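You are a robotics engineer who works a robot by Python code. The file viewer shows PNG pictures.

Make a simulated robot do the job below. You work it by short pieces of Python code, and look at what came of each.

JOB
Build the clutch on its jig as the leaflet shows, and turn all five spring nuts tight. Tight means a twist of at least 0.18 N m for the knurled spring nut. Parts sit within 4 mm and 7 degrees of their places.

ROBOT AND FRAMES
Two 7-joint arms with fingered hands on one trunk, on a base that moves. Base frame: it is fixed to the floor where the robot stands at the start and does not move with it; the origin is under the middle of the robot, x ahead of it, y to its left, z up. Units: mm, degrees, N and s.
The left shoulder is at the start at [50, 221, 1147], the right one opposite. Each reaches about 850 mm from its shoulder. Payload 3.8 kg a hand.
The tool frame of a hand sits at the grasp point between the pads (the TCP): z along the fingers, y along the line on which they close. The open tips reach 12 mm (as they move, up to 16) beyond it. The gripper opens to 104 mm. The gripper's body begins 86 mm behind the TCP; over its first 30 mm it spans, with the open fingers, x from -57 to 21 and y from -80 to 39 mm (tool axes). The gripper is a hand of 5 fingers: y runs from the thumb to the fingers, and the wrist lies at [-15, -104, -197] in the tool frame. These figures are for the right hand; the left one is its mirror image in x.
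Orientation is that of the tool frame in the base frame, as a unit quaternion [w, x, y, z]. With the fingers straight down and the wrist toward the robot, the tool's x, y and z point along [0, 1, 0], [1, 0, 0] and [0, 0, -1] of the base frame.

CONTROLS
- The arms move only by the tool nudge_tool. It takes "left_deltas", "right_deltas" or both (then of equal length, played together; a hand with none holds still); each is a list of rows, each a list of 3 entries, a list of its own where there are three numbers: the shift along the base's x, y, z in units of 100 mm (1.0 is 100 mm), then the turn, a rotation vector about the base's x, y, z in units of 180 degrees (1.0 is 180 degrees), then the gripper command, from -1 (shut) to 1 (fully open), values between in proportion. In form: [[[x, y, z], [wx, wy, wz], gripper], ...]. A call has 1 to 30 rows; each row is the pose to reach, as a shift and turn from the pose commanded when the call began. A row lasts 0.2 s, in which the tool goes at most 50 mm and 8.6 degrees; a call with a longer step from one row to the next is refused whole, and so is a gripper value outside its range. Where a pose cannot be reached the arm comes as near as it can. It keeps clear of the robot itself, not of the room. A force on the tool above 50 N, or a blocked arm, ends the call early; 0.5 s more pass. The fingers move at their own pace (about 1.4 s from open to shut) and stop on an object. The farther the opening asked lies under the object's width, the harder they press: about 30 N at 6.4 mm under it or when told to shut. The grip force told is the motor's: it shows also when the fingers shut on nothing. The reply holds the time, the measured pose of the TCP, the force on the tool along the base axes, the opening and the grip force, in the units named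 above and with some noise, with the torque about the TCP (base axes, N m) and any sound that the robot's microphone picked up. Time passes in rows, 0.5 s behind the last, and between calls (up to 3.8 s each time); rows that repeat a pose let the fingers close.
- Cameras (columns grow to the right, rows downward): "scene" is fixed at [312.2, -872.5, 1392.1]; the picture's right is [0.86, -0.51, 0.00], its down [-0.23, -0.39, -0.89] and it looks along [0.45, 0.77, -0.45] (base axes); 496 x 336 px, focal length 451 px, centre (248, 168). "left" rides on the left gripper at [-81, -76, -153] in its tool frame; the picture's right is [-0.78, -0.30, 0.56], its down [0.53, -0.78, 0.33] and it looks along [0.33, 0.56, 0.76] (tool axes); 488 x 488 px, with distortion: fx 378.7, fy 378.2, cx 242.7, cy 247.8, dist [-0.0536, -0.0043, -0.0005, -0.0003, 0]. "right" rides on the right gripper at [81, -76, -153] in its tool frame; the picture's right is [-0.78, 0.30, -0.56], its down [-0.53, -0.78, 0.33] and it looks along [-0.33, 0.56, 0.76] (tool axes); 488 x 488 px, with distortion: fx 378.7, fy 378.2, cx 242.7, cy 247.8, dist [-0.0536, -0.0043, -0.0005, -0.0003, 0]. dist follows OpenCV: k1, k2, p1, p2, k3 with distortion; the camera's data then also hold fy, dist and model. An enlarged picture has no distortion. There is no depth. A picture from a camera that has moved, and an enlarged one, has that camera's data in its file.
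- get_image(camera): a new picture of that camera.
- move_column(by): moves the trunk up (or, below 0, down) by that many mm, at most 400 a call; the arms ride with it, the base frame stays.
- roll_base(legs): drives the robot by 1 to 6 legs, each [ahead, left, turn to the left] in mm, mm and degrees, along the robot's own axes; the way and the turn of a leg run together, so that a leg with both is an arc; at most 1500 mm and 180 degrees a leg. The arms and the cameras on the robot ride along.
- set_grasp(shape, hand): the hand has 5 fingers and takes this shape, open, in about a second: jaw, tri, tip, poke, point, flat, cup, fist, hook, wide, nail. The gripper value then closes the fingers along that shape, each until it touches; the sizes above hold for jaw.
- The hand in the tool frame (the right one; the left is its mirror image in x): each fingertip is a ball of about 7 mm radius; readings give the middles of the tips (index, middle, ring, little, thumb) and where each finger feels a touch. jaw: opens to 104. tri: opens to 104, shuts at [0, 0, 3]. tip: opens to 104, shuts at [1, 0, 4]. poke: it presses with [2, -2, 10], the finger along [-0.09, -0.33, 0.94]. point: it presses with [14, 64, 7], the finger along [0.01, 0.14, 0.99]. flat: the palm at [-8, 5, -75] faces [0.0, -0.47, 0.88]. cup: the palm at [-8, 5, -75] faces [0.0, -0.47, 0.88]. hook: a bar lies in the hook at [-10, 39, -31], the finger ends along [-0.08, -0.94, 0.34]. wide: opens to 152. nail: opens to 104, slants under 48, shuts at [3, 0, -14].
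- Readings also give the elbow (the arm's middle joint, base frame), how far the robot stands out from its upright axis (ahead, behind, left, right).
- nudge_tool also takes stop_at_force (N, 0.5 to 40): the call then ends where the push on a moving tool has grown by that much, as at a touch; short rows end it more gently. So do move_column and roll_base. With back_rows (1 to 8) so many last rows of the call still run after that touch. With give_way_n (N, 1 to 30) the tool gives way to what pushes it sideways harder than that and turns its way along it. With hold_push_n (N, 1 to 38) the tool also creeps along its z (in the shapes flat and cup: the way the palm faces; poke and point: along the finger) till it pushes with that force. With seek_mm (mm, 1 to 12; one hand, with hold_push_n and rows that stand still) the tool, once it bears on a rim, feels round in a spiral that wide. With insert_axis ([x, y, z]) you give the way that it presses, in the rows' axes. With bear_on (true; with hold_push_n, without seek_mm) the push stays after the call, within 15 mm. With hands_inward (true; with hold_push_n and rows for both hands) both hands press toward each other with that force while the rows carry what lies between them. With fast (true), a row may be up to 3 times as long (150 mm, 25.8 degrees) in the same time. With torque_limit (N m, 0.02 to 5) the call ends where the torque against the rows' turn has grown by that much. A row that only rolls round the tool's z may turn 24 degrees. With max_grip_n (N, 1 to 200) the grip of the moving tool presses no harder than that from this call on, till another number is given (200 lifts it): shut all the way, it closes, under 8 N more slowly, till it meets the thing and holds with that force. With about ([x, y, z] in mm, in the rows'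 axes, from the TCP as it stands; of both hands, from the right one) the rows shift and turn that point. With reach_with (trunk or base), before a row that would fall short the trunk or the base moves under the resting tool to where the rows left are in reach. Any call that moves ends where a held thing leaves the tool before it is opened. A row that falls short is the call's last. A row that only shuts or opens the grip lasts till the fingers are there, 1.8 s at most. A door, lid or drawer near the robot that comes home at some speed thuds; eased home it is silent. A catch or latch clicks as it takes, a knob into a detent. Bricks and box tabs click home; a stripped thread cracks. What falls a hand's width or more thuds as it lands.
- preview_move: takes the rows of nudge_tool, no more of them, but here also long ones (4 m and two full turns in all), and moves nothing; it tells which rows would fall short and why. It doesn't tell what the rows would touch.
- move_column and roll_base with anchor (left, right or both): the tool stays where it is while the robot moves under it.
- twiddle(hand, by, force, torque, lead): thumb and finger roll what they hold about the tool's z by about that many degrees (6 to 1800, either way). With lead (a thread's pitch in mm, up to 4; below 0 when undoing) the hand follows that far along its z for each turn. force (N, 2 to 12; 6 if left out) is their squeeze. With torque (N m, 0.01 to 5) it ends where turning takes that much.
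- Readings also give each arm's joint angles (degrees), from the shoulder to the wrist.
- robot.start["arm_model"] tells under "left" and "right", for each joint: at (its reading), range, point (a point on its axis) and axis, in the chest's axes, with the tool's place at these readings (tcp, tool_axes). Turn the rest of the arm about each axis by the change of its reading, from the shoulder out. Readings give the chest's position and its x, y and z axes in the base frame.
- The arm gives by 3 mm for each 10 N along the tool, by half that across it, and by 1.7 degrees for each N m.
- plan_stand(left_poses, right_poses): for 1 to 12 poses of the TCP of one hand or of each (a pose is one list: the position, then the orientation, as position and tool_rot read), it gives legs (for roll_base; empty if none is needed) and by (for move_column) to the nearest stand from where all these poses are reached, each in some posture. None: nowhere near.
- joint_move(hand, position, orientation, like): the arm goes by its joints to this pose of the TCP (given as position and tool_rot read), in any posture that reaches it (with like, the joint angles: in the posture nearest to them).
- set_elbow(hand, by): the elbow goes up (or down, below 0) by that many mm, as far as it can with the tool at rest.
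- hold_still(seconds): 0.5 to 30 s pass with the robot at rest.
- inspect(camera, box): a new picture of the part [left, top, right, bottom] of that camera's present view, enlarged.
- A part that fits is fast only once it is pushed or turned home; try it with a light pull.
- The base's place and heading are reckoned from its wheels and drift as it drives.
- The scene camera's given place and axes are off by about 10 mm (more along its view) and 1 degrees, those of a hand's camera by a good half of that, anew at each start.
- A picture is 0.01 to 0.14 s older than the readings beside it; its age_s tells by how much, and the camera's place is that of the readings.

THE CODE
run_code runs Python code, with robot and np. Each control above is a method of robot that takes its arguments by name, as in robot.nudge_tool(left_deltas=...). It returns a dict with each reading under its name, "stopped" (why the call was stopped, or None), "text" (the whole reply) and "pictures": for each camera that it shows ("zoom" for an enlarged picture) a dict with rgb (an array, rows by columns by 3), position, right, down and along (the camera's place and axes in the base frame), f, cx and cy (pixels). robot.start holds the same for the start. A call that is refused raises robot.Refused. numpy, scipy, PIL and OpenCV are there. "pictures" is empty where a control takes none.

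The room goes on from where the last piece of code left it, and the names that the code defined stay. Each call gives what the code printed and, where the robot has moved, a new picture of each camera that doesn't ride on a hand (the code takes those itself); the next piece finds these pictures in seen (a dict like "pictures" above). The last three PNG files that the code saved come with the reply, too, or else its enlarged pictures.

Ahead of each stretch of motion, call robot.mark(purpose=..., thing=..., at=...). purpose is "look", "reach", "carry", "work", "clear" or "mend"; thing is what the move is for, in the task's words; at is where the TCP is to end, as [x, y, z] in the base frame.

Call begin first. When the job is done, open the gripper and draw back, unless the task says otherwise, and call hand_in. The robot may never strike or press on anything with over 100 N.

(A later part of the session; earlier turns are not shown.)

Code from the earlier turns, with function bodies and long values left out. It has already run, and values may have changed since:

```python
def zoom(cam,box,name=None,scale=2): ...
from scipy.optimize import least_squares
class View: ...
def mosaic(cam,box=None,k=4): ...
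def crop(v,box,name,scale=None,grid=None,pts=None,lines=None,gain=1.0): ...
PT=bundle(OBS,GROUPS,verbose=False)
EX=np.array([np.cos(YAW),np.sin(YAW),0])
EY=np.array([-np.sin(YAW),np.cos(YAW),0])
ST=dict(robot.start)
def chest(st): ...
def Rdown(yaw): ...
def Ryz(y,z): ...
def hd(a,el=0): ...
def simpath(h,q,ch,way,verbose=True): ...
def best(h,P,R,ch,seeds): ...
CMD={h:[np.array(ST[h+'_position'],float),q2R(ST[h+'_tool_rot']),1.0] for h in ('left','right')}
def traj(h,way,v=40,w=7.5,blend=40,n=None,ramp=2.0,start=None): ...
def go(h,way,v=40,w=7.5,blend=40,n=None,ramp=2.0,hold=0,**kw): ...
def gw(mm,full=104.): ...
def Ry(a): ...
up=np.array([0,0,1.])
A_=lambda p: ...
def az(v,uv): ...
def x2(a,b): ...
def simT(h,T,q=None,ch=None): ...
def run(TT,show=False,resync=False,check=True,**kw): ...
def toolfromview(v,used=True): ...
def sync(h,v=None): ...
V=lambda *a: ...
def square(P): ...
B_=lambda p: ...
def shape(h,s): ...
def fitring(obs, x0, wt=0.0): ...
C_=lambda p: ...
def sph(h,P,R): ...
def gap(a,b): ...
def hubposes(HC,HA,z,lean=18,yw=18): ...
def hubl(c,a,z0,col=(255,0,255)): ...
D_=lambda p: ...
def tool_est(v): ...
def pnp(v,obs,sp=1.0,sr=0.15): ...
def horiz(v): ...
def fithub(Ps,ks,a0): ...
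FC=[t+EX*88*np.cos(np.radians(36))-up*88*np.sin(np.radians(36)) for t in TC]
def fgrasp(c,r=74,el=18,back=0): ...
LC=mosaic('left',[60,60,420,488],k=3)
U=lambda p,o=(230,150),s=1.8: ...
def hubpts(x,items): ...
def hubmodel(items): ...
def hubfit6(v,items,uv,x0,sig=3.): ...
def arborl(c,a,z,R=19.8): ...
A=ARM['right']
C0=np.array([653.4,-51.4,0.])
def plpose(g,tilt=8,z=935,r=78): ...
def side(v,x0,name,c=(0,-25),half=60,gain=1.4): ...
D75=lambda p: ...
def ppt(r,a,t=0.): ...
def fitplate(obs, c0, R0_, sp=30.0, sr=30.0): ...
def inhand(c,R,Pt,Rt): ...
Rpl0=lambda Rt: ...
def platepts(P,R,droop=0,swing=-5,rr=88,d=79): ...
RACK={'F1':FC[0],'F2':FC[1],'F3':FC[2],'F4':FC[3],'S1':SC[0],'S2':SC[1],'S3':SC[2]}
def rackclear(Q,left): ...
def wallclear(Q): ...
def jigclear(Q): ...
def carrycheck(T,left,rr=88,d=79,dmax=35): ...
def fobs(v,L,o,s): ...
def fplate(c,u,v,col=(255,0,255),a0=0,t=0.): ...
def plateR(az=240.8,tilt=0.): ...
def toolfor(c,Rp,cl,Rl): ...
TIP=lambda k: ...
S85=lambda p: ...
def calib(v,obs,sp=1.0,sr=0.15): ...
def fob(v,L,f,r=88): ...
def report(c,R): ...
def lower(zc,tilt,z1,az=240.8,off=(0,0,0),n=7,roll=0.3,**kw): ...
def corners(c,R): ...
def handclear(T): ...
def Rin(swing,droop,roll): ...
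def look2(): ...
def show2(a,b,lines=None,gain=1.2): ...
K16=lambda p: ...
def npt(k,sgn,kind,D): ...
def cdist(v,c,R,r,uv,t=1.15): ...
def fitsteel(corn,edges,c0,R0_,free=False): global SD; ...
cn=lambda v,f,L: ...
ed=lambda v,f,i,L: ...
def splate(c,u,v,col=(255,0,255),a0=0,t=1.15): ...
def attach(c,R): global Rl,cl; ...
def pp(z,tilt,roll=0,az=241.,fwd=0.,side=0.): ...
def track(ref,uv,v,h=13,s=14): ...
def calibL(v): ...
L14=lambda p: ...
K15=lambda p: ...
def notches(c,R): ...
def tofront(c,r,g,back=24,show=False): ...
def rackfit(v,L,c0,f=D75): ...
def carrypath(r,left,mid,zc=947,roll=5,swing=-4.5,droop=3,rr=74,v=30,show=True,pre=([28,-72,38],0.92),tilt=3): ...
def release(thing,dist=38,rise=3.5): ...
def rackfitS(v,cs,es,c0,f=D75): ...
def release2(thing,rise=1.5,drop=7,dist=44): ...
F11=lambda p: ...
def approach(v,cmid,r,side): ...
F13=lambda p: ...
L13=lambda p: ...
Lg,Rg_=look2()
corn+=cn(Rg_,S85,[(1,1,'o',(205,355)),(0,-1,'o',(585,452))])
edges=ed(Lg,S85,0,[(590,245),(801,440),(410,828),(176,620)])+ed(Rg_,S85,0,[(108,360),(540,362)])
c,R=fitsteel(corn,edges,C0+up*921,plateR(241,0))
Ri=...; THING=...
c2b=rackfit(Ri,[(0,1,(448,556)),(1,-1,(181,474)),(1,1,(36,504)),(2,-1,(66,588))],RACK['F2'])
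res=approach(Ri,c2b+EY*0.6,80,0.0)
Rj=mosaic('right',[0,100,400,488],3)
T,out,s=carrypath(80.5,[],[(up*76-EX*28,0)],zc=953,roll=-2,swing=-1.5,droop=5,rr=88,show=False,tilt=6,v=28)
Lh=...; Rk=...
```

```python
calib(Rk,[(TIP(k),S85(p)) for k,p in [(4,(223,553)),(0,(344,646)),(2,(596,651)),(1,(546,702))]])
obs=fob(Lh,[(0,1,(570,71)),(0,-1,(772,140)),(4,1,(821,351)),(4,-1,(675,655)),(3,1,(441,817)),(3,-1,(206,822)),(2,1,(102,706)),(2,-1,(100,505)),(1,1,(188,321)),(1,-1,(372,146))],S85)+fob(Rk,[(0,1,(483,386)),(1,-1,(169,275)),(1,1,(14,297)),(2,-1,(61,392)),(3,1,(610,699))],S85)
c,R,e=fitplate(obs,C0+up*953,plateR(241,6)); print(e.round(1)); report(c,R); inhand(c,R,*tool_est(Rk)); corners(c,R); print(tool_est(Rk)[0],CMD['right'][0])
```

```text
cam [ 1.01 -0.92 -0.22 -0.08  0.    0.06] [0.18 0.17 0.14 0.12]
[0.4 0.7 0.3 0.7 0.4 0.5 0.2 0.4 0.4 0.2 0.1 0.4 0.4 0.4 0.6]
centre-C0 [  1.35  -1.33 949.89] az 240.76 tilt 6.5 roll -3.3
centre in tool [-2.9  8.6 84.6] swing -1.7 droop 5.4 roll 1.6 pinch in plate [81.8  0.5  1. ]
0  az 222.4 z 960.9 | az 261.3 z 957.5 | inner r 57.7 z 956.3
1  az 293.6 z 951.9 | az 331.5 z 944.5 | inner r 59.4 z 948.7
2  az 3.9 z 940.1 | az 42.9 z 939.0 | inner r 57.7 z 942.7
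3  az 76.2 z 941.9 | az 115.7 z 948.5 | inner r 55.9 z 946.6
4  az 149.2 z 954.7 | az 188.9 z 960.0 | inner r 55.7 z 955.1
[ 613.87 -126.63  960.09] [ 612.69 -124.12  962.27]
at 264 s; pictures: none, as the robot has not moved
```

```python
attach(c,R)
r=go('right',[pp(946,7.5,0,az=240.7,fwd=0.8),pp(936.4,9.8,0,az=240.7,fwd=0.9)],v=10,w=3,n=7,blend=2,stop_at_force=7); print(ST['right_fingertips'])
Li,Rm_=look2(); calibL(Li); show2(Li,Rm_,gain=1.1)
```

```text
> right_touch: [[10.3, 2.3, 3.3], [-9.1, 1.2, 4.2], -, -, [0.3, -1.5, 2.0]]
right t=265.3 P [ 610.6 -123.5  954.4] cmd [ 611.97 -121.14  953.49] dang 0.5 F [0.3, -0.4, -0.1] M [-0.08, 0.07, -0.01] w 0.0 gf 29.9 q [0, 14, -5, 123, 48, -81, 139]
[[9.0, 6.5, 3.4], [-8.8, 5.1, 4.0], [-24.2, -4.3, -65.2], [-37.0, -6.3, -70.6], [0.3, -6.2, 3.0]]
shift [-2.   2.7] 8
at 265 s; pictures: scene, a.png, b.png
```

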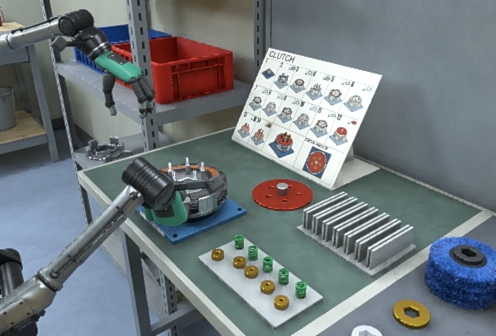

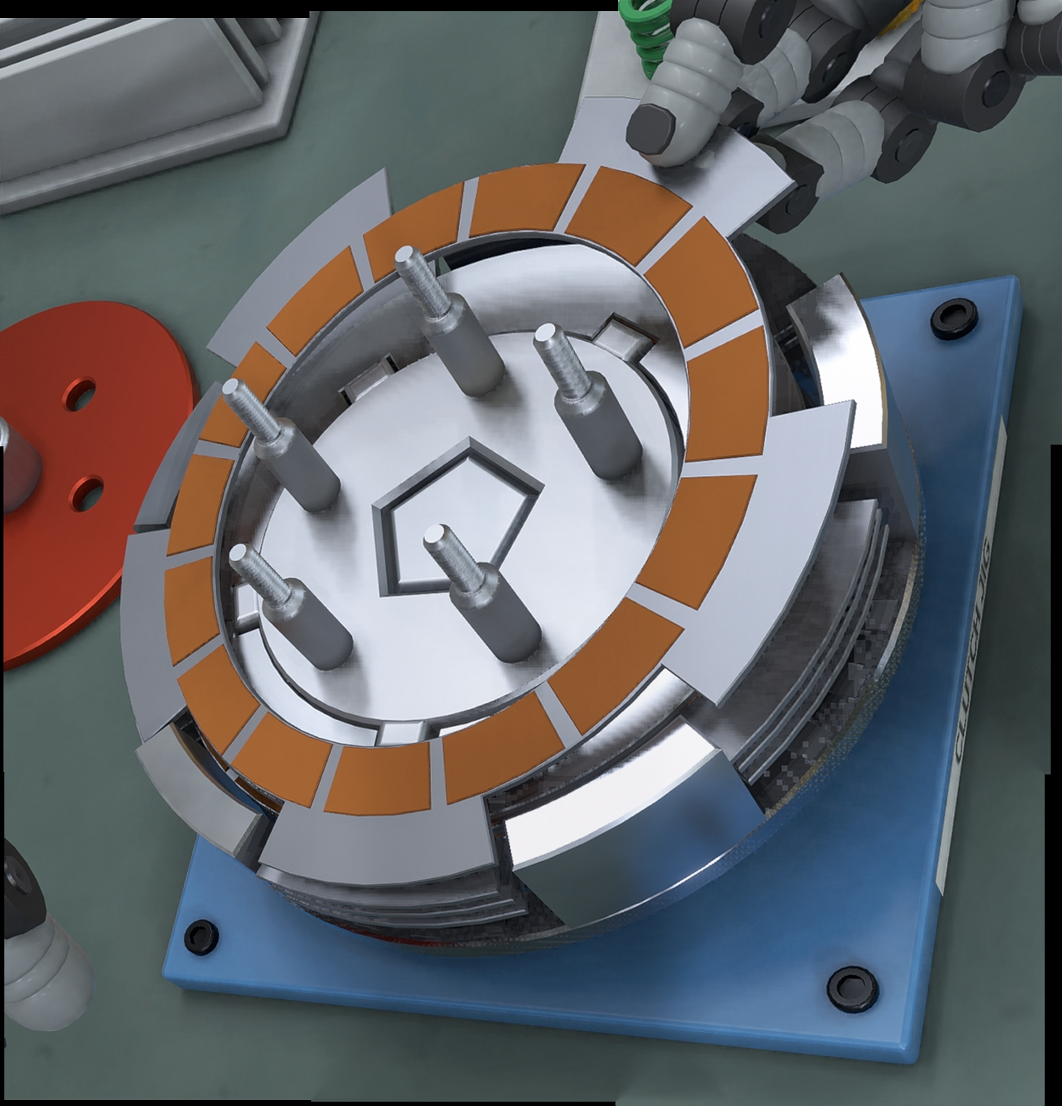

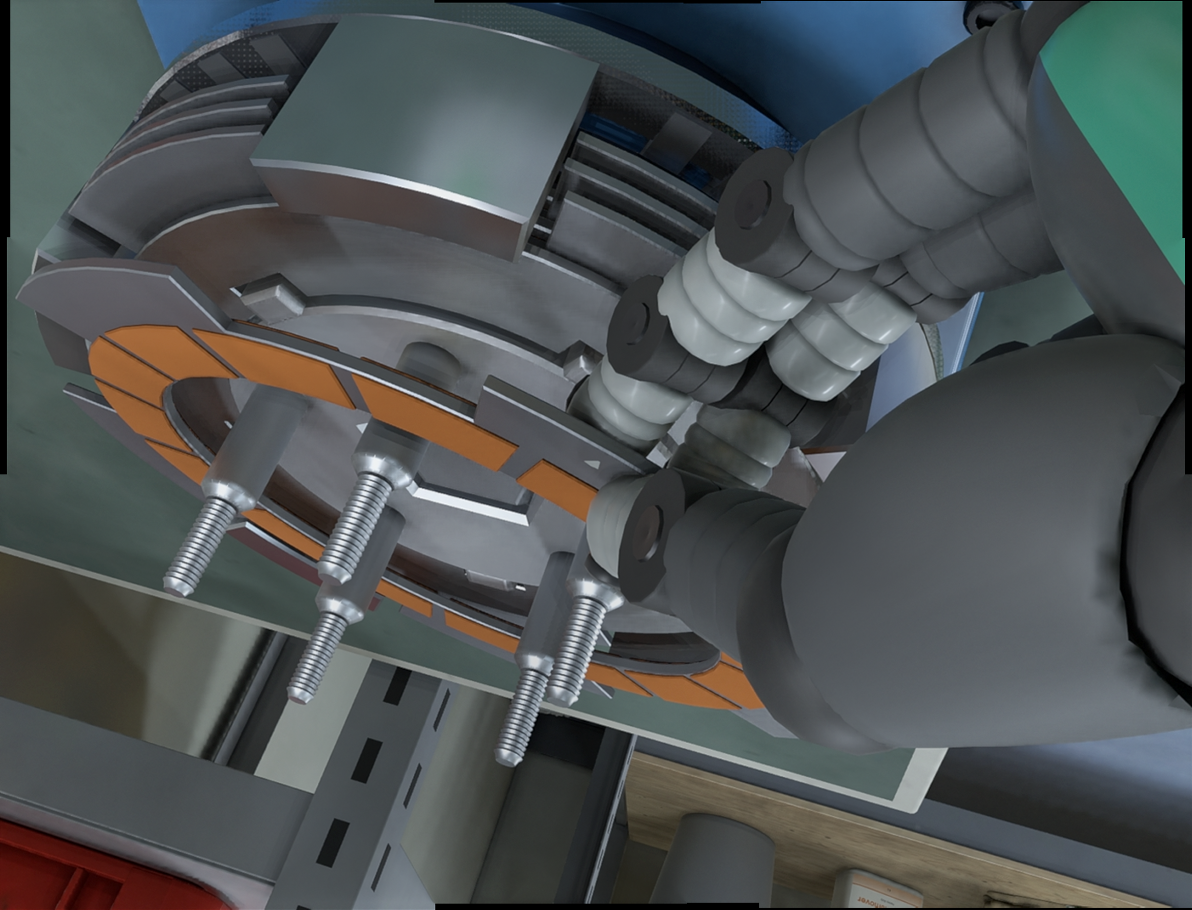

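```python
calib(Rm_,[(TIP(k),S85(p)) for k,p in [(4,(176,592)),(3,(332,580)),(0,(298,699)),(2,(563,701)),(1,(507,762))]])
obs=fob(Li,[(0,1,(585,97)),(0,-1,(792,180)),(4,1,(853,400)),(4,-1,(716,703)),(3,1,(493,862)),(3,-1,(257,862)),(2,-1,(128,535)),(1,1,(206,346)),(1,-1,(385,168))],S85)+fob(Rm_,[(0,1,(483,386)),(1,-1,(170,275)),(1,1,(16,297)),(2,-1,(63,391)),(3,1,(612,698))],S85)
c,R,e=fitplate(obs,C0+up*937,plateR(241,10)); print(e.round(1)); report(c,R); corners(c,R); print(tool_est(Rm_)[0],CMD['right'][0]);print('fwd',(c-C0)@hd(61),'side',(c-C0)@hd(151))
```

```text
cam [ 1.5  -1.11 -1.28  0.04  0.08  0.12] [0.11 0.33 0.27 0.36 0.13]
[0.4 0.3 0.4 0.4 0.6 0.8 0.4 0.5 0.1 0.4 0.4 0.4 0.1 0.3]
centre-C0 [ -1.54   0.59 938.26] az 240.99 tilt 9.8 roll -0.3
0  az 220.3 z 952.5 | az 259.7 z 952.2 | inner r 56.9 z 948.0
1  az 293.1 z 947.0 | az 332.3 z 937.4 | inner r 56.0 z 941.0
2  az 5.5 z 929.4 | az 45.3 z 923.8 | inner r 55.8 z 930.2
3  az 78.8 z 924.1 | az 117.6 z 930.2 | inner r 57.8 z 930.5
4  az 149.6 z 938.4 | az 187.5 z 947.8 | inner r 59.0 z 941.6
[ 611.89 -124.22  953.59] [ 611.97 -121.14  953.49]
fwd -0.23213425900110618 side 1.635967252558311
at 265 s; pictures: none, as the robot has not moved
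```

```python
attach(c,R)
r=go('right',[pp(936.0,9.9,0,az=240.7,fwd=0.9)],n=3,stop_at_force=7)
Lj,Rn_=look2(); calibL(Lj); show2(Lj,Rn_,gain=1.1,lines=None)
```

```text
> right_touch: [[10.5, 2.3, 4.1], [-9.7, 0.6, 3.3], -, -, [0.1, -1.5, 1.7]]
right t=266.2 P [ 612.  -123.   952.6] cmd [ 613.61 -120.71  951.39] dang 0.2 F [-0.5, -0.4, -0.7] M [0.0, 0.03, -0.02] w 0.0 gf 30.4 q [0, 14, -5, 123, 47, -80, 139]
shift [-1.8  2.9] 8
at 266 s; pictures: scene, a.png, b.png
```

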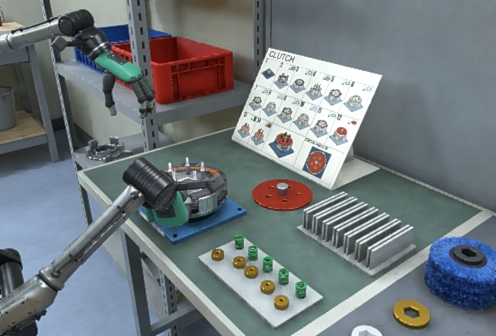

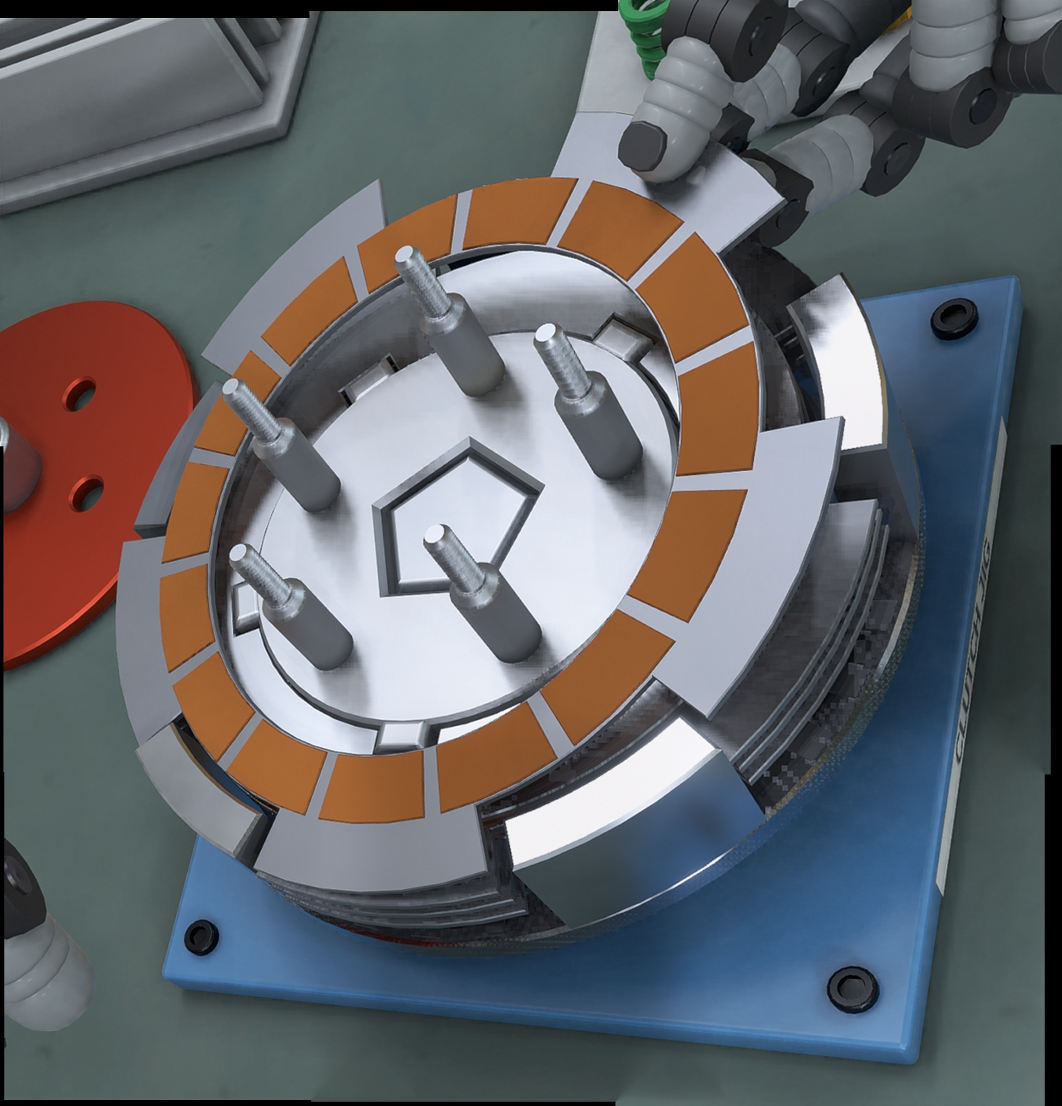

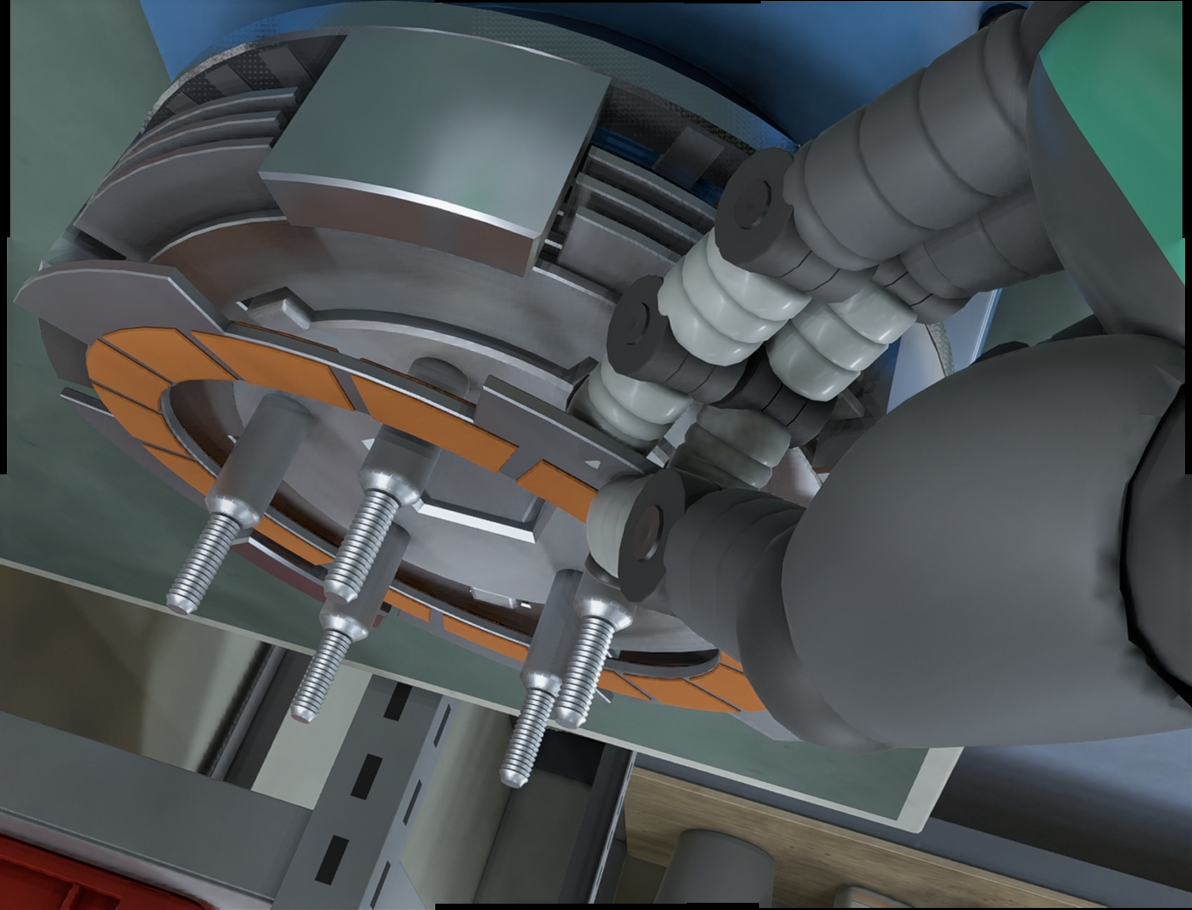

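```python
calib(Rn_,[(TIP(k),S85(p)) for k,p in [(4,(179,609)),(3,(340,598)),(0,(302,717)),(2,(569,722)),(1,(513,782))]])
obs=fob(Lj,[(0,1,(577,113)),(0,-1,(785,199)),(4,1,(841,417)),(4,-1,(707,715)),(3,1,(485,869)),(3,-1,(253,868)),(2,-1,(123,542)),(1,1,(201,355)),(1,-1,(379,179))],S85)+fob(Rn_,[(0,1,(483,386)),(1,-1,(168,277)),(1,1,(14,300)),(2,-1,(61,395)),(3,1,(610,701))],S85)
c,R,e=fitplate(obs,C0+up*937,plateR(241,10)); print(e.round(1)); report(c,R); corners(c,R)
fw,sd=(c-C0)@hd(61),(c-C0)@hd(151); print('fwd',fw,'side',sd)
if abs(fw-1.0)<1.4 and abs(sd)<1.2:
    P,R_,_=CMD['right']; g6=gw(6.5)
    Pa=P+up*3; Pb=P+hd(241)*34-up*1
    robot.mark(purpose='clear',thing='friction plate',at=[float(a) for a in Pb])
    T=[(Pa,R_,g6),(Pa+hd(241)*3-up*1,R_,g6),(Pa+hd(241)*10-up*2.5,R_,g6),(Pa+hd(241)*21-up*3.5,R_,g6),(Pa+hd(241)*30-up*4,R_,g6),(Pb,R_,g6)]
    r=run({'right':T})
    Lk,Ro_=look2(); calibL(Lk); show2(Lk,Ro_,gain=1.1)
```

```text
cam [ 1.18 -2.19 -0.97  0.04  0.14  0.19] [0.17 0.4  0.22 0.07 0.09]
[0.3 0.5 0.4 0.5 0.3 0.7 0.5 0.2 0.  0.5 0.7 0.5 0.1 0.5]
centre-C0 [  1.05   1.49 935.48] az 240.87 tilt 9.6 roll 0.3
0  az 220.8 z 949.1 | az 261.2 z 949.4 | inner r 54.9 z 945.0
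1  az 294.8 z 944.7 | az 333.6 z 935.5 | inner r 57.1 z 938.7
2  az 5.9 z 927.5 | az 44.4 z 921.6 | inner r 58.6 z 927.9
3  az 77.1 z 921.4 | az 115.7 z 926.9 | inner r 58.3 z 927.6
4  az 148.2 z 934.7 | az 187.1 z 944.0 | inner r 56.7 z 938.2
fwd 1.8153223713046998 side -0.19628374075300695
right t=267.9 P [ 595.6 -152.9  950.9] cmd [ 597.12 -150.45  950.39] dang 0.2 F [0.3, -0.5, -0.2] M [-0.02, -0.01, 0.01] w 5.8 gf 0.0 q [-4, 16, 0, 125, 52, -81, 136]
shift [-2.5  3.3] 7
at 268 s; pictures: scene, a.png, b.png
```

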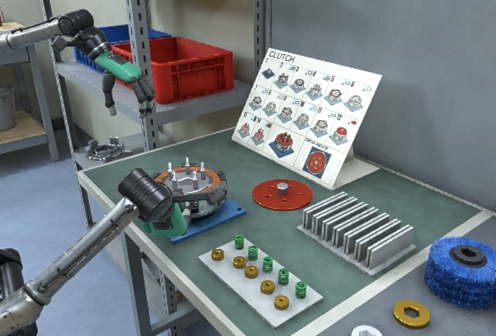

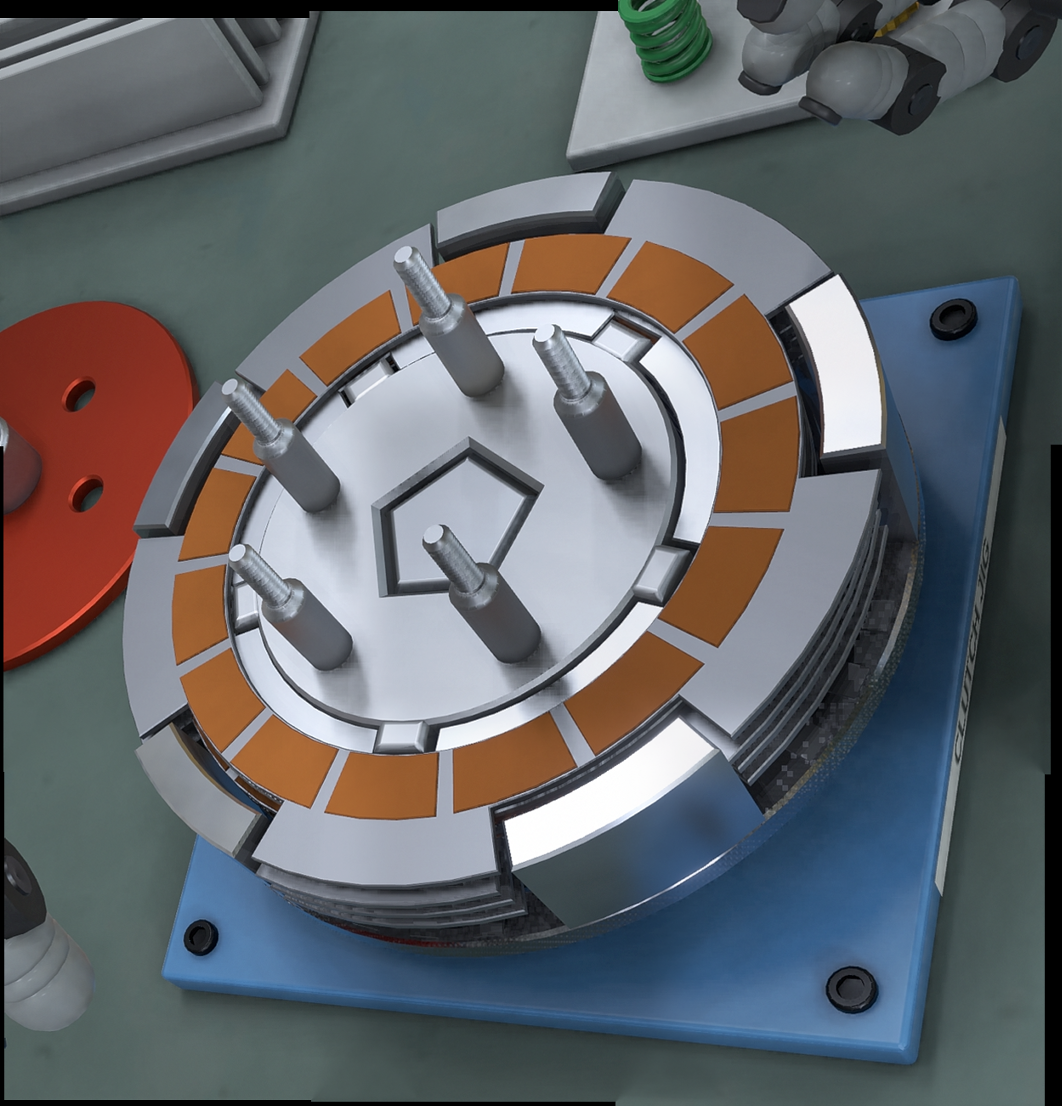

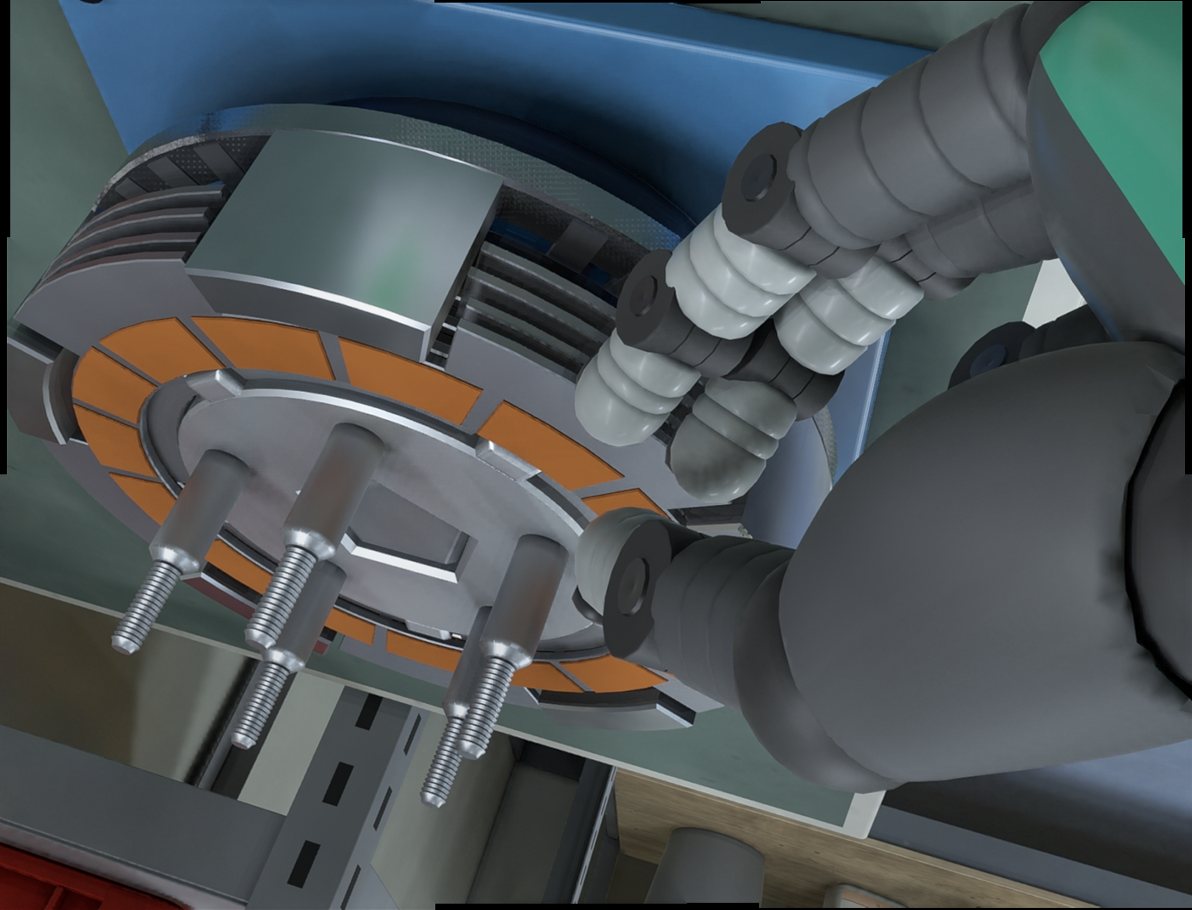

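```python
calib(Ro_,[(TIP(k),S85(p)) for k,p in [(4,(124,649)),(3,(259,643)),(0,(242,745)),(2,(470,753)),(1,(432,803))]])
obs=fob(Lk,[(0,1,(633,180)),(0,-1,(833,271)),(4,1,(878,469)),(4,-1,(733,736)),(3,1,(496,870)),(3,-1,(251,857)),(2,1,(139,738)),(2,-1,(137,541)),(1,1,(235,372)),(1,-1,(430,226))],S85)+fob(Ro_,[(0,1,(460,327)),(1,-1,(183,264))],S85)
c,R,e=fitplate(obs,C0+up*924,plateR(241,0)); print(e.round(1)); report(c,R)
Ll=mosaic('left',[0,30,200,270],6); Ll.d=Lk.d.copy()
crop(Ll,[0,0,Ll.img.shape[1],Ll.img.shape[0]],'a.png',0.8,gain=1.0)
Lm=mosaic('left',[170,90,290,210],6); Lm.d=Lk.d.copy()
crop(Lm,[0,0,Lm.img.shape[1],Lm.img.shape[0]],'b.png',1.4,gain=1.2)
```

```text
cam [ 0.6  -1.03 -1.45 -0.21  0.18  0.07] [0.04 0.12 0.13 0.06 0.19]
[0.5 0.4 0.2 0.4 0.6 0.1 0.3 0.5 0.3 0.2 0.4 0.3]
centre-C0 [ -0.96  -0.55 923.68] az 240.35 tilt 0.0 roll 0.2
at 268 s; pictures: a.png, b.png
```

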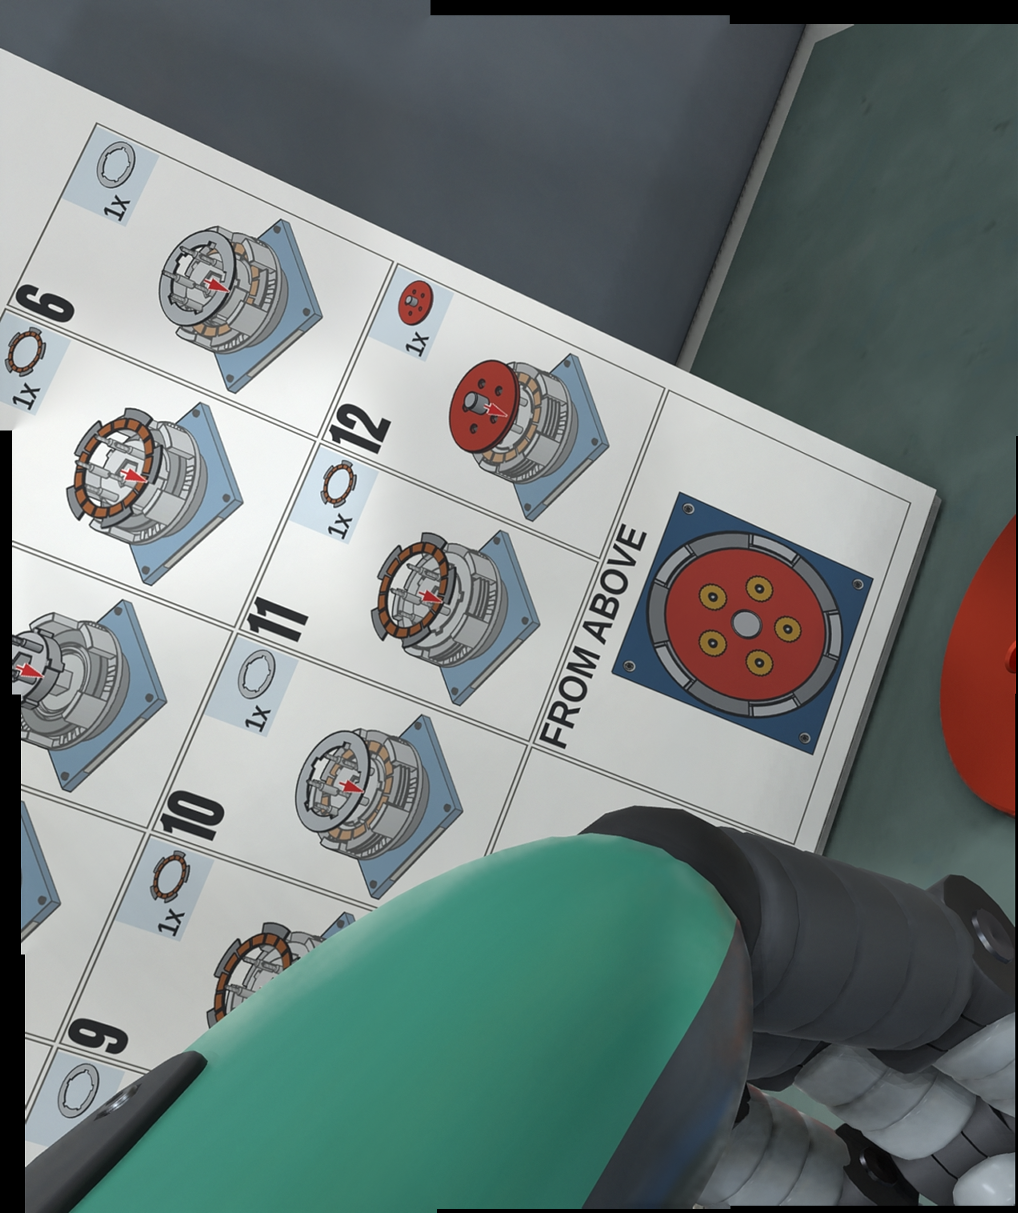

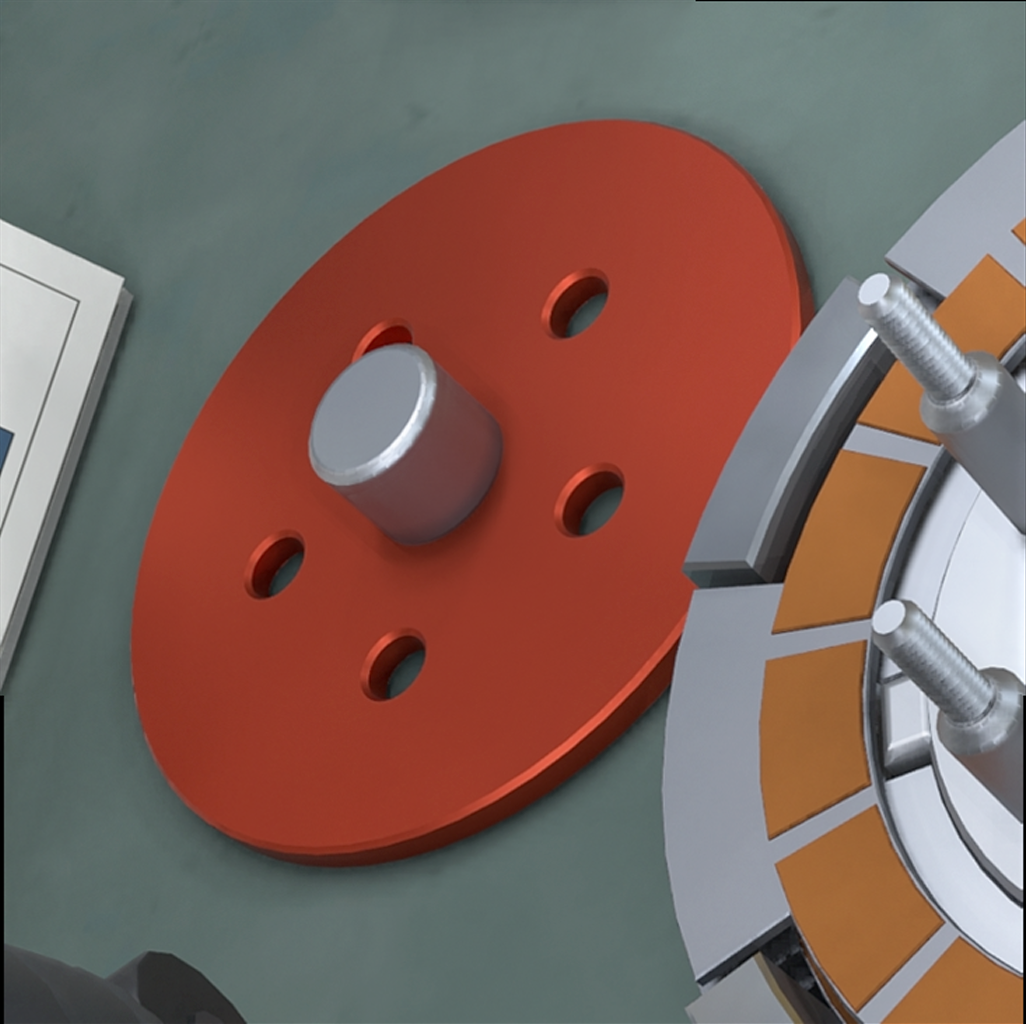

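```python
hs=np.array([Lm.onz(np.array(p)/1.4,855.7) for p in [(575,303),(590,500),(393,665),(275,565)]]); print(hs.round(1))
s=least_squares(lambda x:(x[:2]+np.array([hd(x[2]+72*k)[:2] for k in (3,2,1,0)])*x[3]-hs[:,:2]).ravel(),[877,-104,28,38]); print(s.x,np.abs(s.fun).max())
print(Lm.onz(np.array((367,412))/1.4,876.4))
KN=np.array([s.x[0],s.x[1],0]); KA=s.x[2]
ch=chest(ST); q=np.array(ST['right_joint angles']); P,R,_=CMD['right']
_,Rf=fgrasp(FC[0])
for yaw in (-10,10,30):
    print('yaw',yaw)
    Rk_=Rdown(yaw); Rj_=Rdown(yaw+61-KA)
    out=simpath('right',q,ch,[('a',[690,-215,1010],Ryz(hd(-70,-10),hd(15,-25))),('b',[800,-150,985],Ryz(hd(yaw-35,0),hd(yaw+40,-65))),('over',KN+up*920,Rk_),('knob',KN+up*866,Rk_),('lift',KN+up*1000,Rk_),('jig',C0+up*1000,Rj_),('seat',C0+up*940,Rj_),('up',C0+up*990,Rj_),('s0',PT['s0']+up*30,Rdown(10)),('s4',PT['s4']-up*10,Rdown(10))])
```

```text
[[ 859.7 -140.5  855.7]
 [ 837.7 -101.1  855.7]
 [ 868.2  -68.4  855.7]
 [ 908.4  -87.5  855.7]]
[ 875.47 -105.82   29.14   37.99] 0.22905037277018891
[ 875.45 -105.4   876.4 ]
yaw -10
  a        err 0.0 marg 13 step 8 [  9.  13. -27. 123. -38. -80. 129.] [ 241. -322.  947.]
  b        err 0.0 marg 24 step 7 [ 42.   6. -30.  87. -13. -86.  81.] [ 390. -285. 1020.]
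  over     err 0.0 marg 16 step 18 [ 71.  -7. -40.  26.  12. -59.  39.] [ 462. -216. 1144.]
  knob     err 6.8 marg 7 step 15 [ 74. -12. -44.   9.  14. -47.  41.] [ 459. -189. 1156.]
  lift     err 0.1 marg 9 step 15 [ 76.  -3. -44.  36.  19. -70.  40.] [ 471. -236. 1164.]
  jig      err 0.0 marg 26 step 17 [ 53.  23. -51. 108.  33. -88.  37.] [ 410. -364. 1064.]
  seat     err 0.0 marg 30 step 3 [ 49.  25. -56. 106.  30. -80.  39.] [ 394. -374. 1050.]
  up       err 0.0 marg 30 step 3 [ 54.  25. -54. 108.  34. -85.  39.] [ 411. -372. 1070.]
  s0       err 0.0 marg 32 step 4 [ 41.  51. -48. 109.  39. -66.  38.] [ 326. -485. 1086.]
  s4       err 0.0 marg 37 step 5 [ 37.  65. -45.  91.  62. -46.  12.] [ 284. -527. 1123.]
yaw 10
  a        err 0.0 marg 13 step 8 [  9.  13. -27. 123. -38. -80. 129.] [ 241. -322.  947.]
  b        err 0.0 marg 23 step 7 [ 43.  16. -32.  91.   8. -75.  67.] [ 387. -339. 1027.]
  over     err 0.0 marg 22 step 16 [ 71.  -1. -45.  31.  32. -54.  15.] [ 464. -246. 1138.]
  knob     err 3.2 marg 13 step 8 [ 72.  -6. -48.  15.  35. -43.  11.] [ 462. -217. 1143.]
  lift     err 0.0 marg 20 step 8 [ 76.   3. -49.  39.  37. -64.  18.] [ 473. -264. 1163.]
  jig      err 0.0 marg 32 step 15 [ 57.  28. -53. 105.  50. -77.  18.] [ 413. -389. 1085.]
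  seat     err 0.0 marg 39 step 3 [ 52.  30. -57. 103.  46. -70.  17.] [ 398. -394. 1068.]
  up       err 0.0 marg 39 step 3 [ 57.  30. -55. 105.  50. -75.  19.] [ 412. -394. 1087.]
  s0       err 0.0 marg 34 step 4 [ 43.  52. -51. 109.  40. -65.  39.] [ 328. -488. 1091.]
  s4       err 0.0 marg 37 step 5 [ 39.  66. -47.  91.  62. -45.  13.] [ 285. -528. 1128.]
yaw 30
  a        err 0.0 marg 13 step 8 [  9.  13. -27. 123. -38. -80. 129.] [ 241. -322.  947.]
  b        err 0.0 marg 22 step 8 [ 47.  26. -36.  88.  33. -63.  49.] [ 392. -383. 1053.]
  over     err 0.6 marg 9 step 28 [ 79.  -5. -47.  11.  57. -48. -23.] [ 472. -224. 1177.]
  knob     err 19.6 marg 4 step 17 [ 75.  -7. -58.   6.  70. -41. -27.] [ 465. -211. 1157.]
  lift     err 14.1 marg 9 step 18 [ 84.   5. -65.  30.  70. -56. -10.] [ 478. -270. 1194.]
  jig      err 0.0 marg 36 step 17 [ 70.  34. -67.  99.  74. -65.  -3.] [ 427. -413. 1140.]
  seat     err 0.0 marg 45 step 2 [ 65.  34. -70.  97.  70. -59.  -5.] [ 418. -412. 1117.]
  up       err 0.0 marg 45 step 3 [ 69.  34. -67.  99.  73. -64.  -3.] [ 426. -413. 1136.]
  s0       err 0.0 marg 35 step 6 [ 55.  57. -66. 109.  43. -60.  45.] [ 339. -500. 1128.]
  s4       err 0.0 marg 37 step 6 [ 51.  69. -64.  91.  65. -40.  16.] [ 293. -534. 1154.]
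at 268 s; pictures: none, as the robot has not moved
```

```python
def chestat(dz):
    t=-dz/100; p=ch[0]+np.array([31,0,-100.])*t
    return p,Ry(5.85*t)@ch[1]
print(chestat(-100),ch)
sd_=[np.array(s,float) for s in ([57,28,-53,105,50,-77,18],[45,50,-50,109,40,-65,39],[70,10,-45,60,35,-55,15])]
for dz in (0,-50,-100):
    c2=chestat(dz); row={}
    for nm,P_,yaw in [('knob',KN+up*872,0),('s0',PT['s0']*[1,1,0]+up*875,0),('s4',PT['s4']*[1,1,0]+up*875,0),('n0',PT['n0']*[1,1,0]+up*866,0),('n4',PT['n4']*[1,1,0]+up*866,0)]:
        row[nm]=round(best('right',P_,Rdown(yaw),c2,sd_)[0])
    for k in range(5):
        a=61+72*k; row['st%d'%a]=[round(best('right',C0+hd(a)*38+up*975,Rdown(y),c2,sd_)[0]) for y in (-50,-20,10,40,70,100)]
    print(dz,row)
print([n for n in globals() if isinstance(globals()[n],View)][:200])
```

```text
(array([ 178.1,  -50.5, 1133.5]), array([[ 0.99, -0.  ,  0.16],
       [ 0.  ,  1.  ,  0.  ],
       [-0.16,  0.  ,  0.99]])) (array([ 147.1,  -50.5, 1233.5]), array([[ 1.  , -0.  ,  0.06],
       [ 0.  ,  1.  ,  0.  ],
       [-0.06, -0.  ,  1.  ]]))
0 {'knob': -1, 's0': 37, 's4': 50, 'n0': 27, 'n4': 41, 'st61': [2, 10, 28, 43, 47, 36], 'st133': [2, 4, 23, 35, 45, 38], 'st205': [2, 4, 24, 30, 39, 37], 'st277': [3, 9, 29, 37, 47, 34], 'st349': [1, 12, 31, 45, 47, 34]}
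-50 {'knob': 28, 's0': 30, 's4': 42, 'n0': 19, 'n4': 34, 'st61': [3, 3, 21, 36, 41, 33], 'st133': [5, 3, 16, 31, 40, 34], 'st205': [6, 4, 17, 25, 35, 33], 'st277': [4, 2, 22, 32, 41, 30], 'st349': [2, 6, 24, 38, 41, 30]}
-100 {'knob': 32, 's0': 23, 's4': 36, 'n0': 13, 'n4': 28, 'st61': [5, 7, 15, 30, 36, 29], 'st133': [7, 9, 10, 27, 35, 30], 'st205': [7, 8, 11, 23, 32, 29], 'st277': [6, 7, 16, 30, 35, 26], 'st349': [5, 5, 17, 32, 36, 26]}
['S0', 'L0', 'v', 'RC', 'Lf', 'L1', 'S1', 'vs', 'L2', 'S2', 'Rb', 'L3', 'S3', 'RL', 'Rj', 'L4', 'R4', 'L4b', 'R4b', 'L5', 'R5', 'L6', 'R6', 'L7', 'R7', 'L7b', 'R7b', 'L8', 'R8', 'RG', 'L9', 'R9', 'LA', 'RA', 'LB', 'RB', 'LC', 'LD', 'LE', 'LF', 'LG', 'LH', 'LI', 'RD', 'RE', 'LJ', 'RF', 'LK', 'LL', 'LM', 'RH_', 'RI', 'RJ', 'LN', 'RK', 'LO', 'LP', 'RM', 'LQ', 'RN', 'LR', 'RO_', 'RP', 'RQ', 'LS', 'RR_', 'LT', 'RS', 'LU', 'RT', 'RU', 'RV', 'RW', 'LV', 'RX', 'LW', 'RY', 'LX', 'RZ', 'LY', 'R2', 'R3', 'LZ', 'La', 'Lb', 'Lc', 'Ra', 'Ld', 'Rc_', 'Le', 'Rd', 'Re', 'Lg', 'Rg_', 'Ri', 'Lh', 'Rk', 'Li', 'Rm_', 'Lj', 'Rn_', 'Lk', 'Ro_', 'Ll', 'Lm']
at 268 s; pictures: none, as the robot has not moved
```

```python
p=zoom('scene',[232,108,312,162],'a.png',2.2)
crop(LC,[120,240,480,560],'b.png',3,gain=1.0)
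```

```text
at 268 s; pictures: a.png, b.png
```

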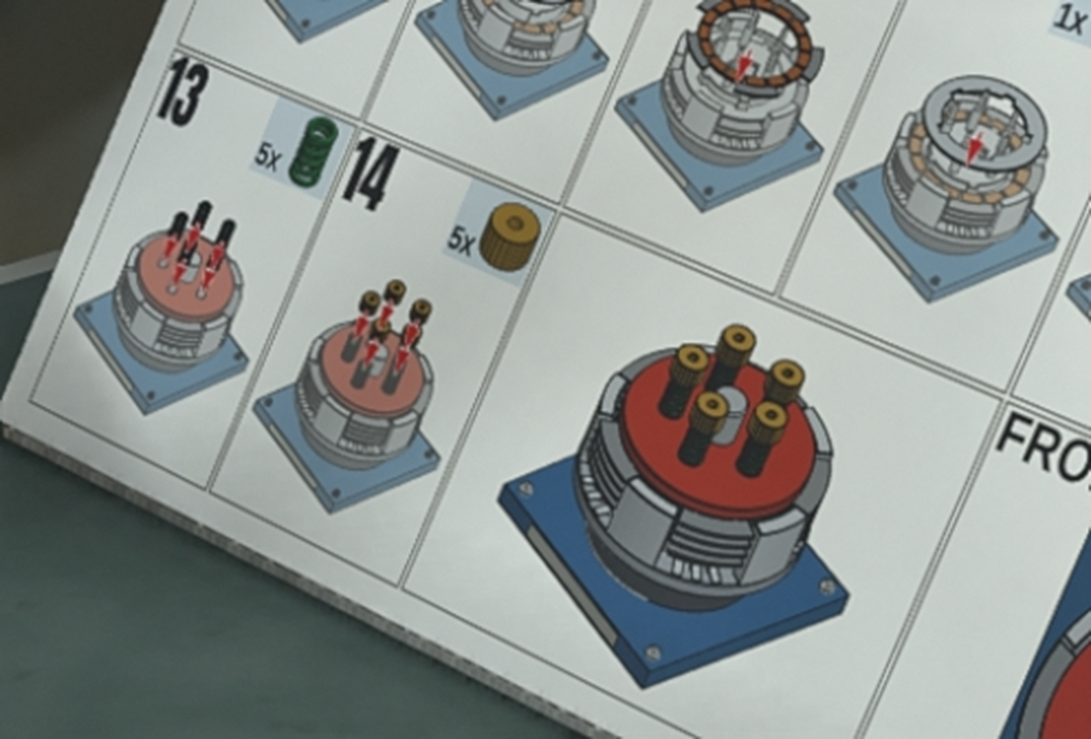

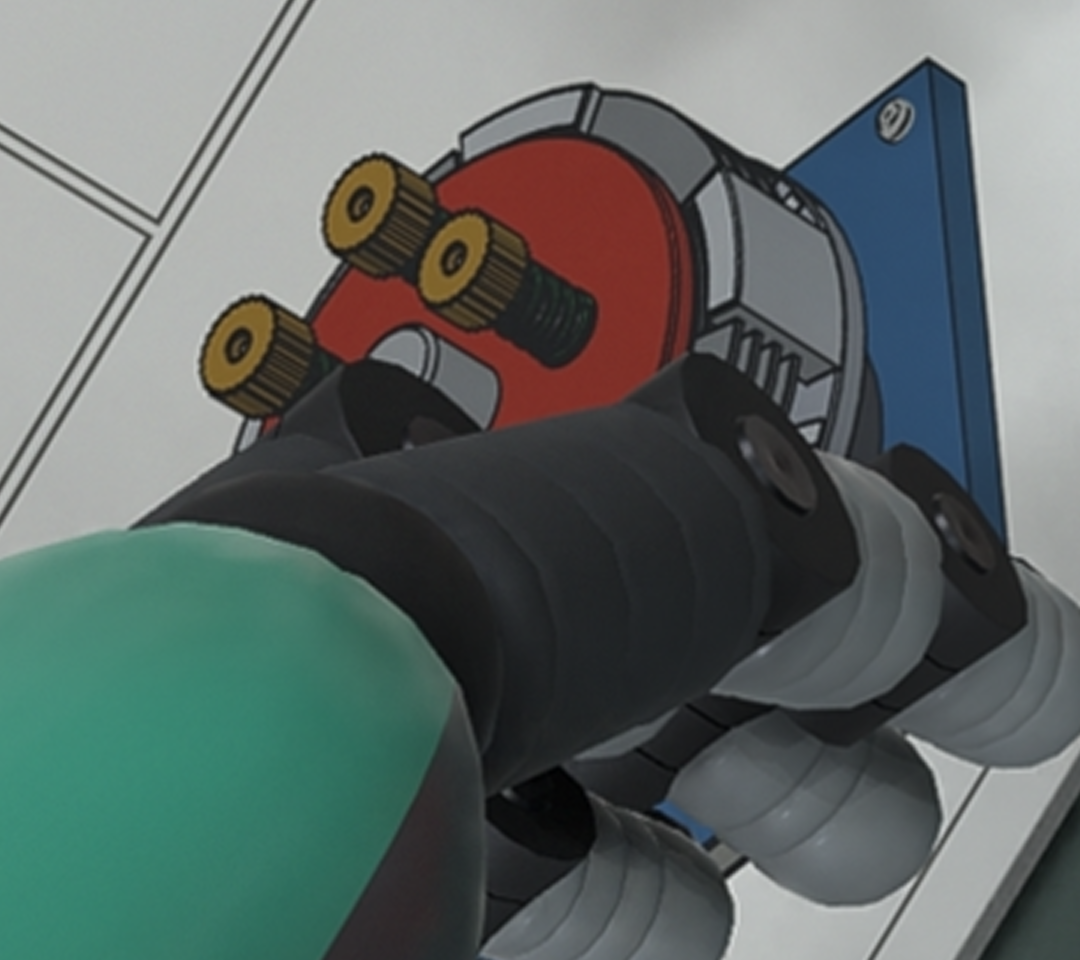

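```python
sync('right',Ro_)
yawK=25-(61-KA); RK0=Rdown(yawK); print(yawK)
P,R,_=CMD['right']
def boxpts(P,R):
    B=np.array([[x,y,z] for x in(-58,-17,24) for y in(-60,-10,45) for z in(-35,-80,-129)]+[[x,y,z] for x in(-16,16) for y in(-35,35) for z in(12,-15)]+[[81+a,-76+b,-153] for a in(-25,25) for b in(-25,25)])
    return P+B@R.T
for wa in ([([690,-215,1005],Ryz(hd(-70,-10),hd(15,-30)),gw(25)),(KN+up*972,RK0,gw(44))],[([680,-215,1005],Ryz(hd(-70,-10),hd(15,-25)),gw(20)),([790,-150,995],Ryz(hd(yawK-30,0),hd(yawK+35,-65)),gw(36)),(KN+up*972,RK0,gw(44))]):
    T=traj('right',wa,v=36,w=7.8,blend=70); w,mm,mj,Q=simT('right',T)
    print(len(T),w,mm,mj,Q[-1].round(),'jig',[int(jigclear(boxpts(p,r_))) for p,r_,_ in T],'low',min(handclear(T)))
    print(np.array([A.margin(q_).min() for q_ in Q]).round())
```

```text
sync right [[-1.52 -2.45  0.51]
 [-0.12 -2.19  1.4 ]]
-6.863387820526093
24 0.003488640995269041 13.625885358087402 12.596686586455412 [ 74.  -2. -45.  36.  20. -66.  37.] jig [18, 20, 25, 31, 40, 50, 61, 62, 63, 63, 58, 55, 54, 54, 55, 57, 59, 64, 70, 78, 88, 97, 104, 107] low 911
[18. 17. 15. 14. 14. 14. 14. 15. 16. 18. 21. 24. 28. 31. 33. 34. 35. 36. 37. 34. 32. 27. 23. 21.]
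25 0.0033319591697603683 11.964392759553249 12.48206641901914 [ 73.  -3. -41.  36.  16. -67.  36.] jig [18, 20, 25, 31, 39, 49, 59, 62, 63, 61, 57, 53, 52, 53, 54, 57, 58, 60, 64, 70, 78, 87, 97, 104, 107] low 911
[18. 16. 15. 13. 12. 12. 12. 13. 14. 16. 18. 21. 25. 28. 32. 32. 31. 31. 32. 32. 31. 29. 25. 21. 20.]
at 268 s; pictures: none, as the robot has not moved
```

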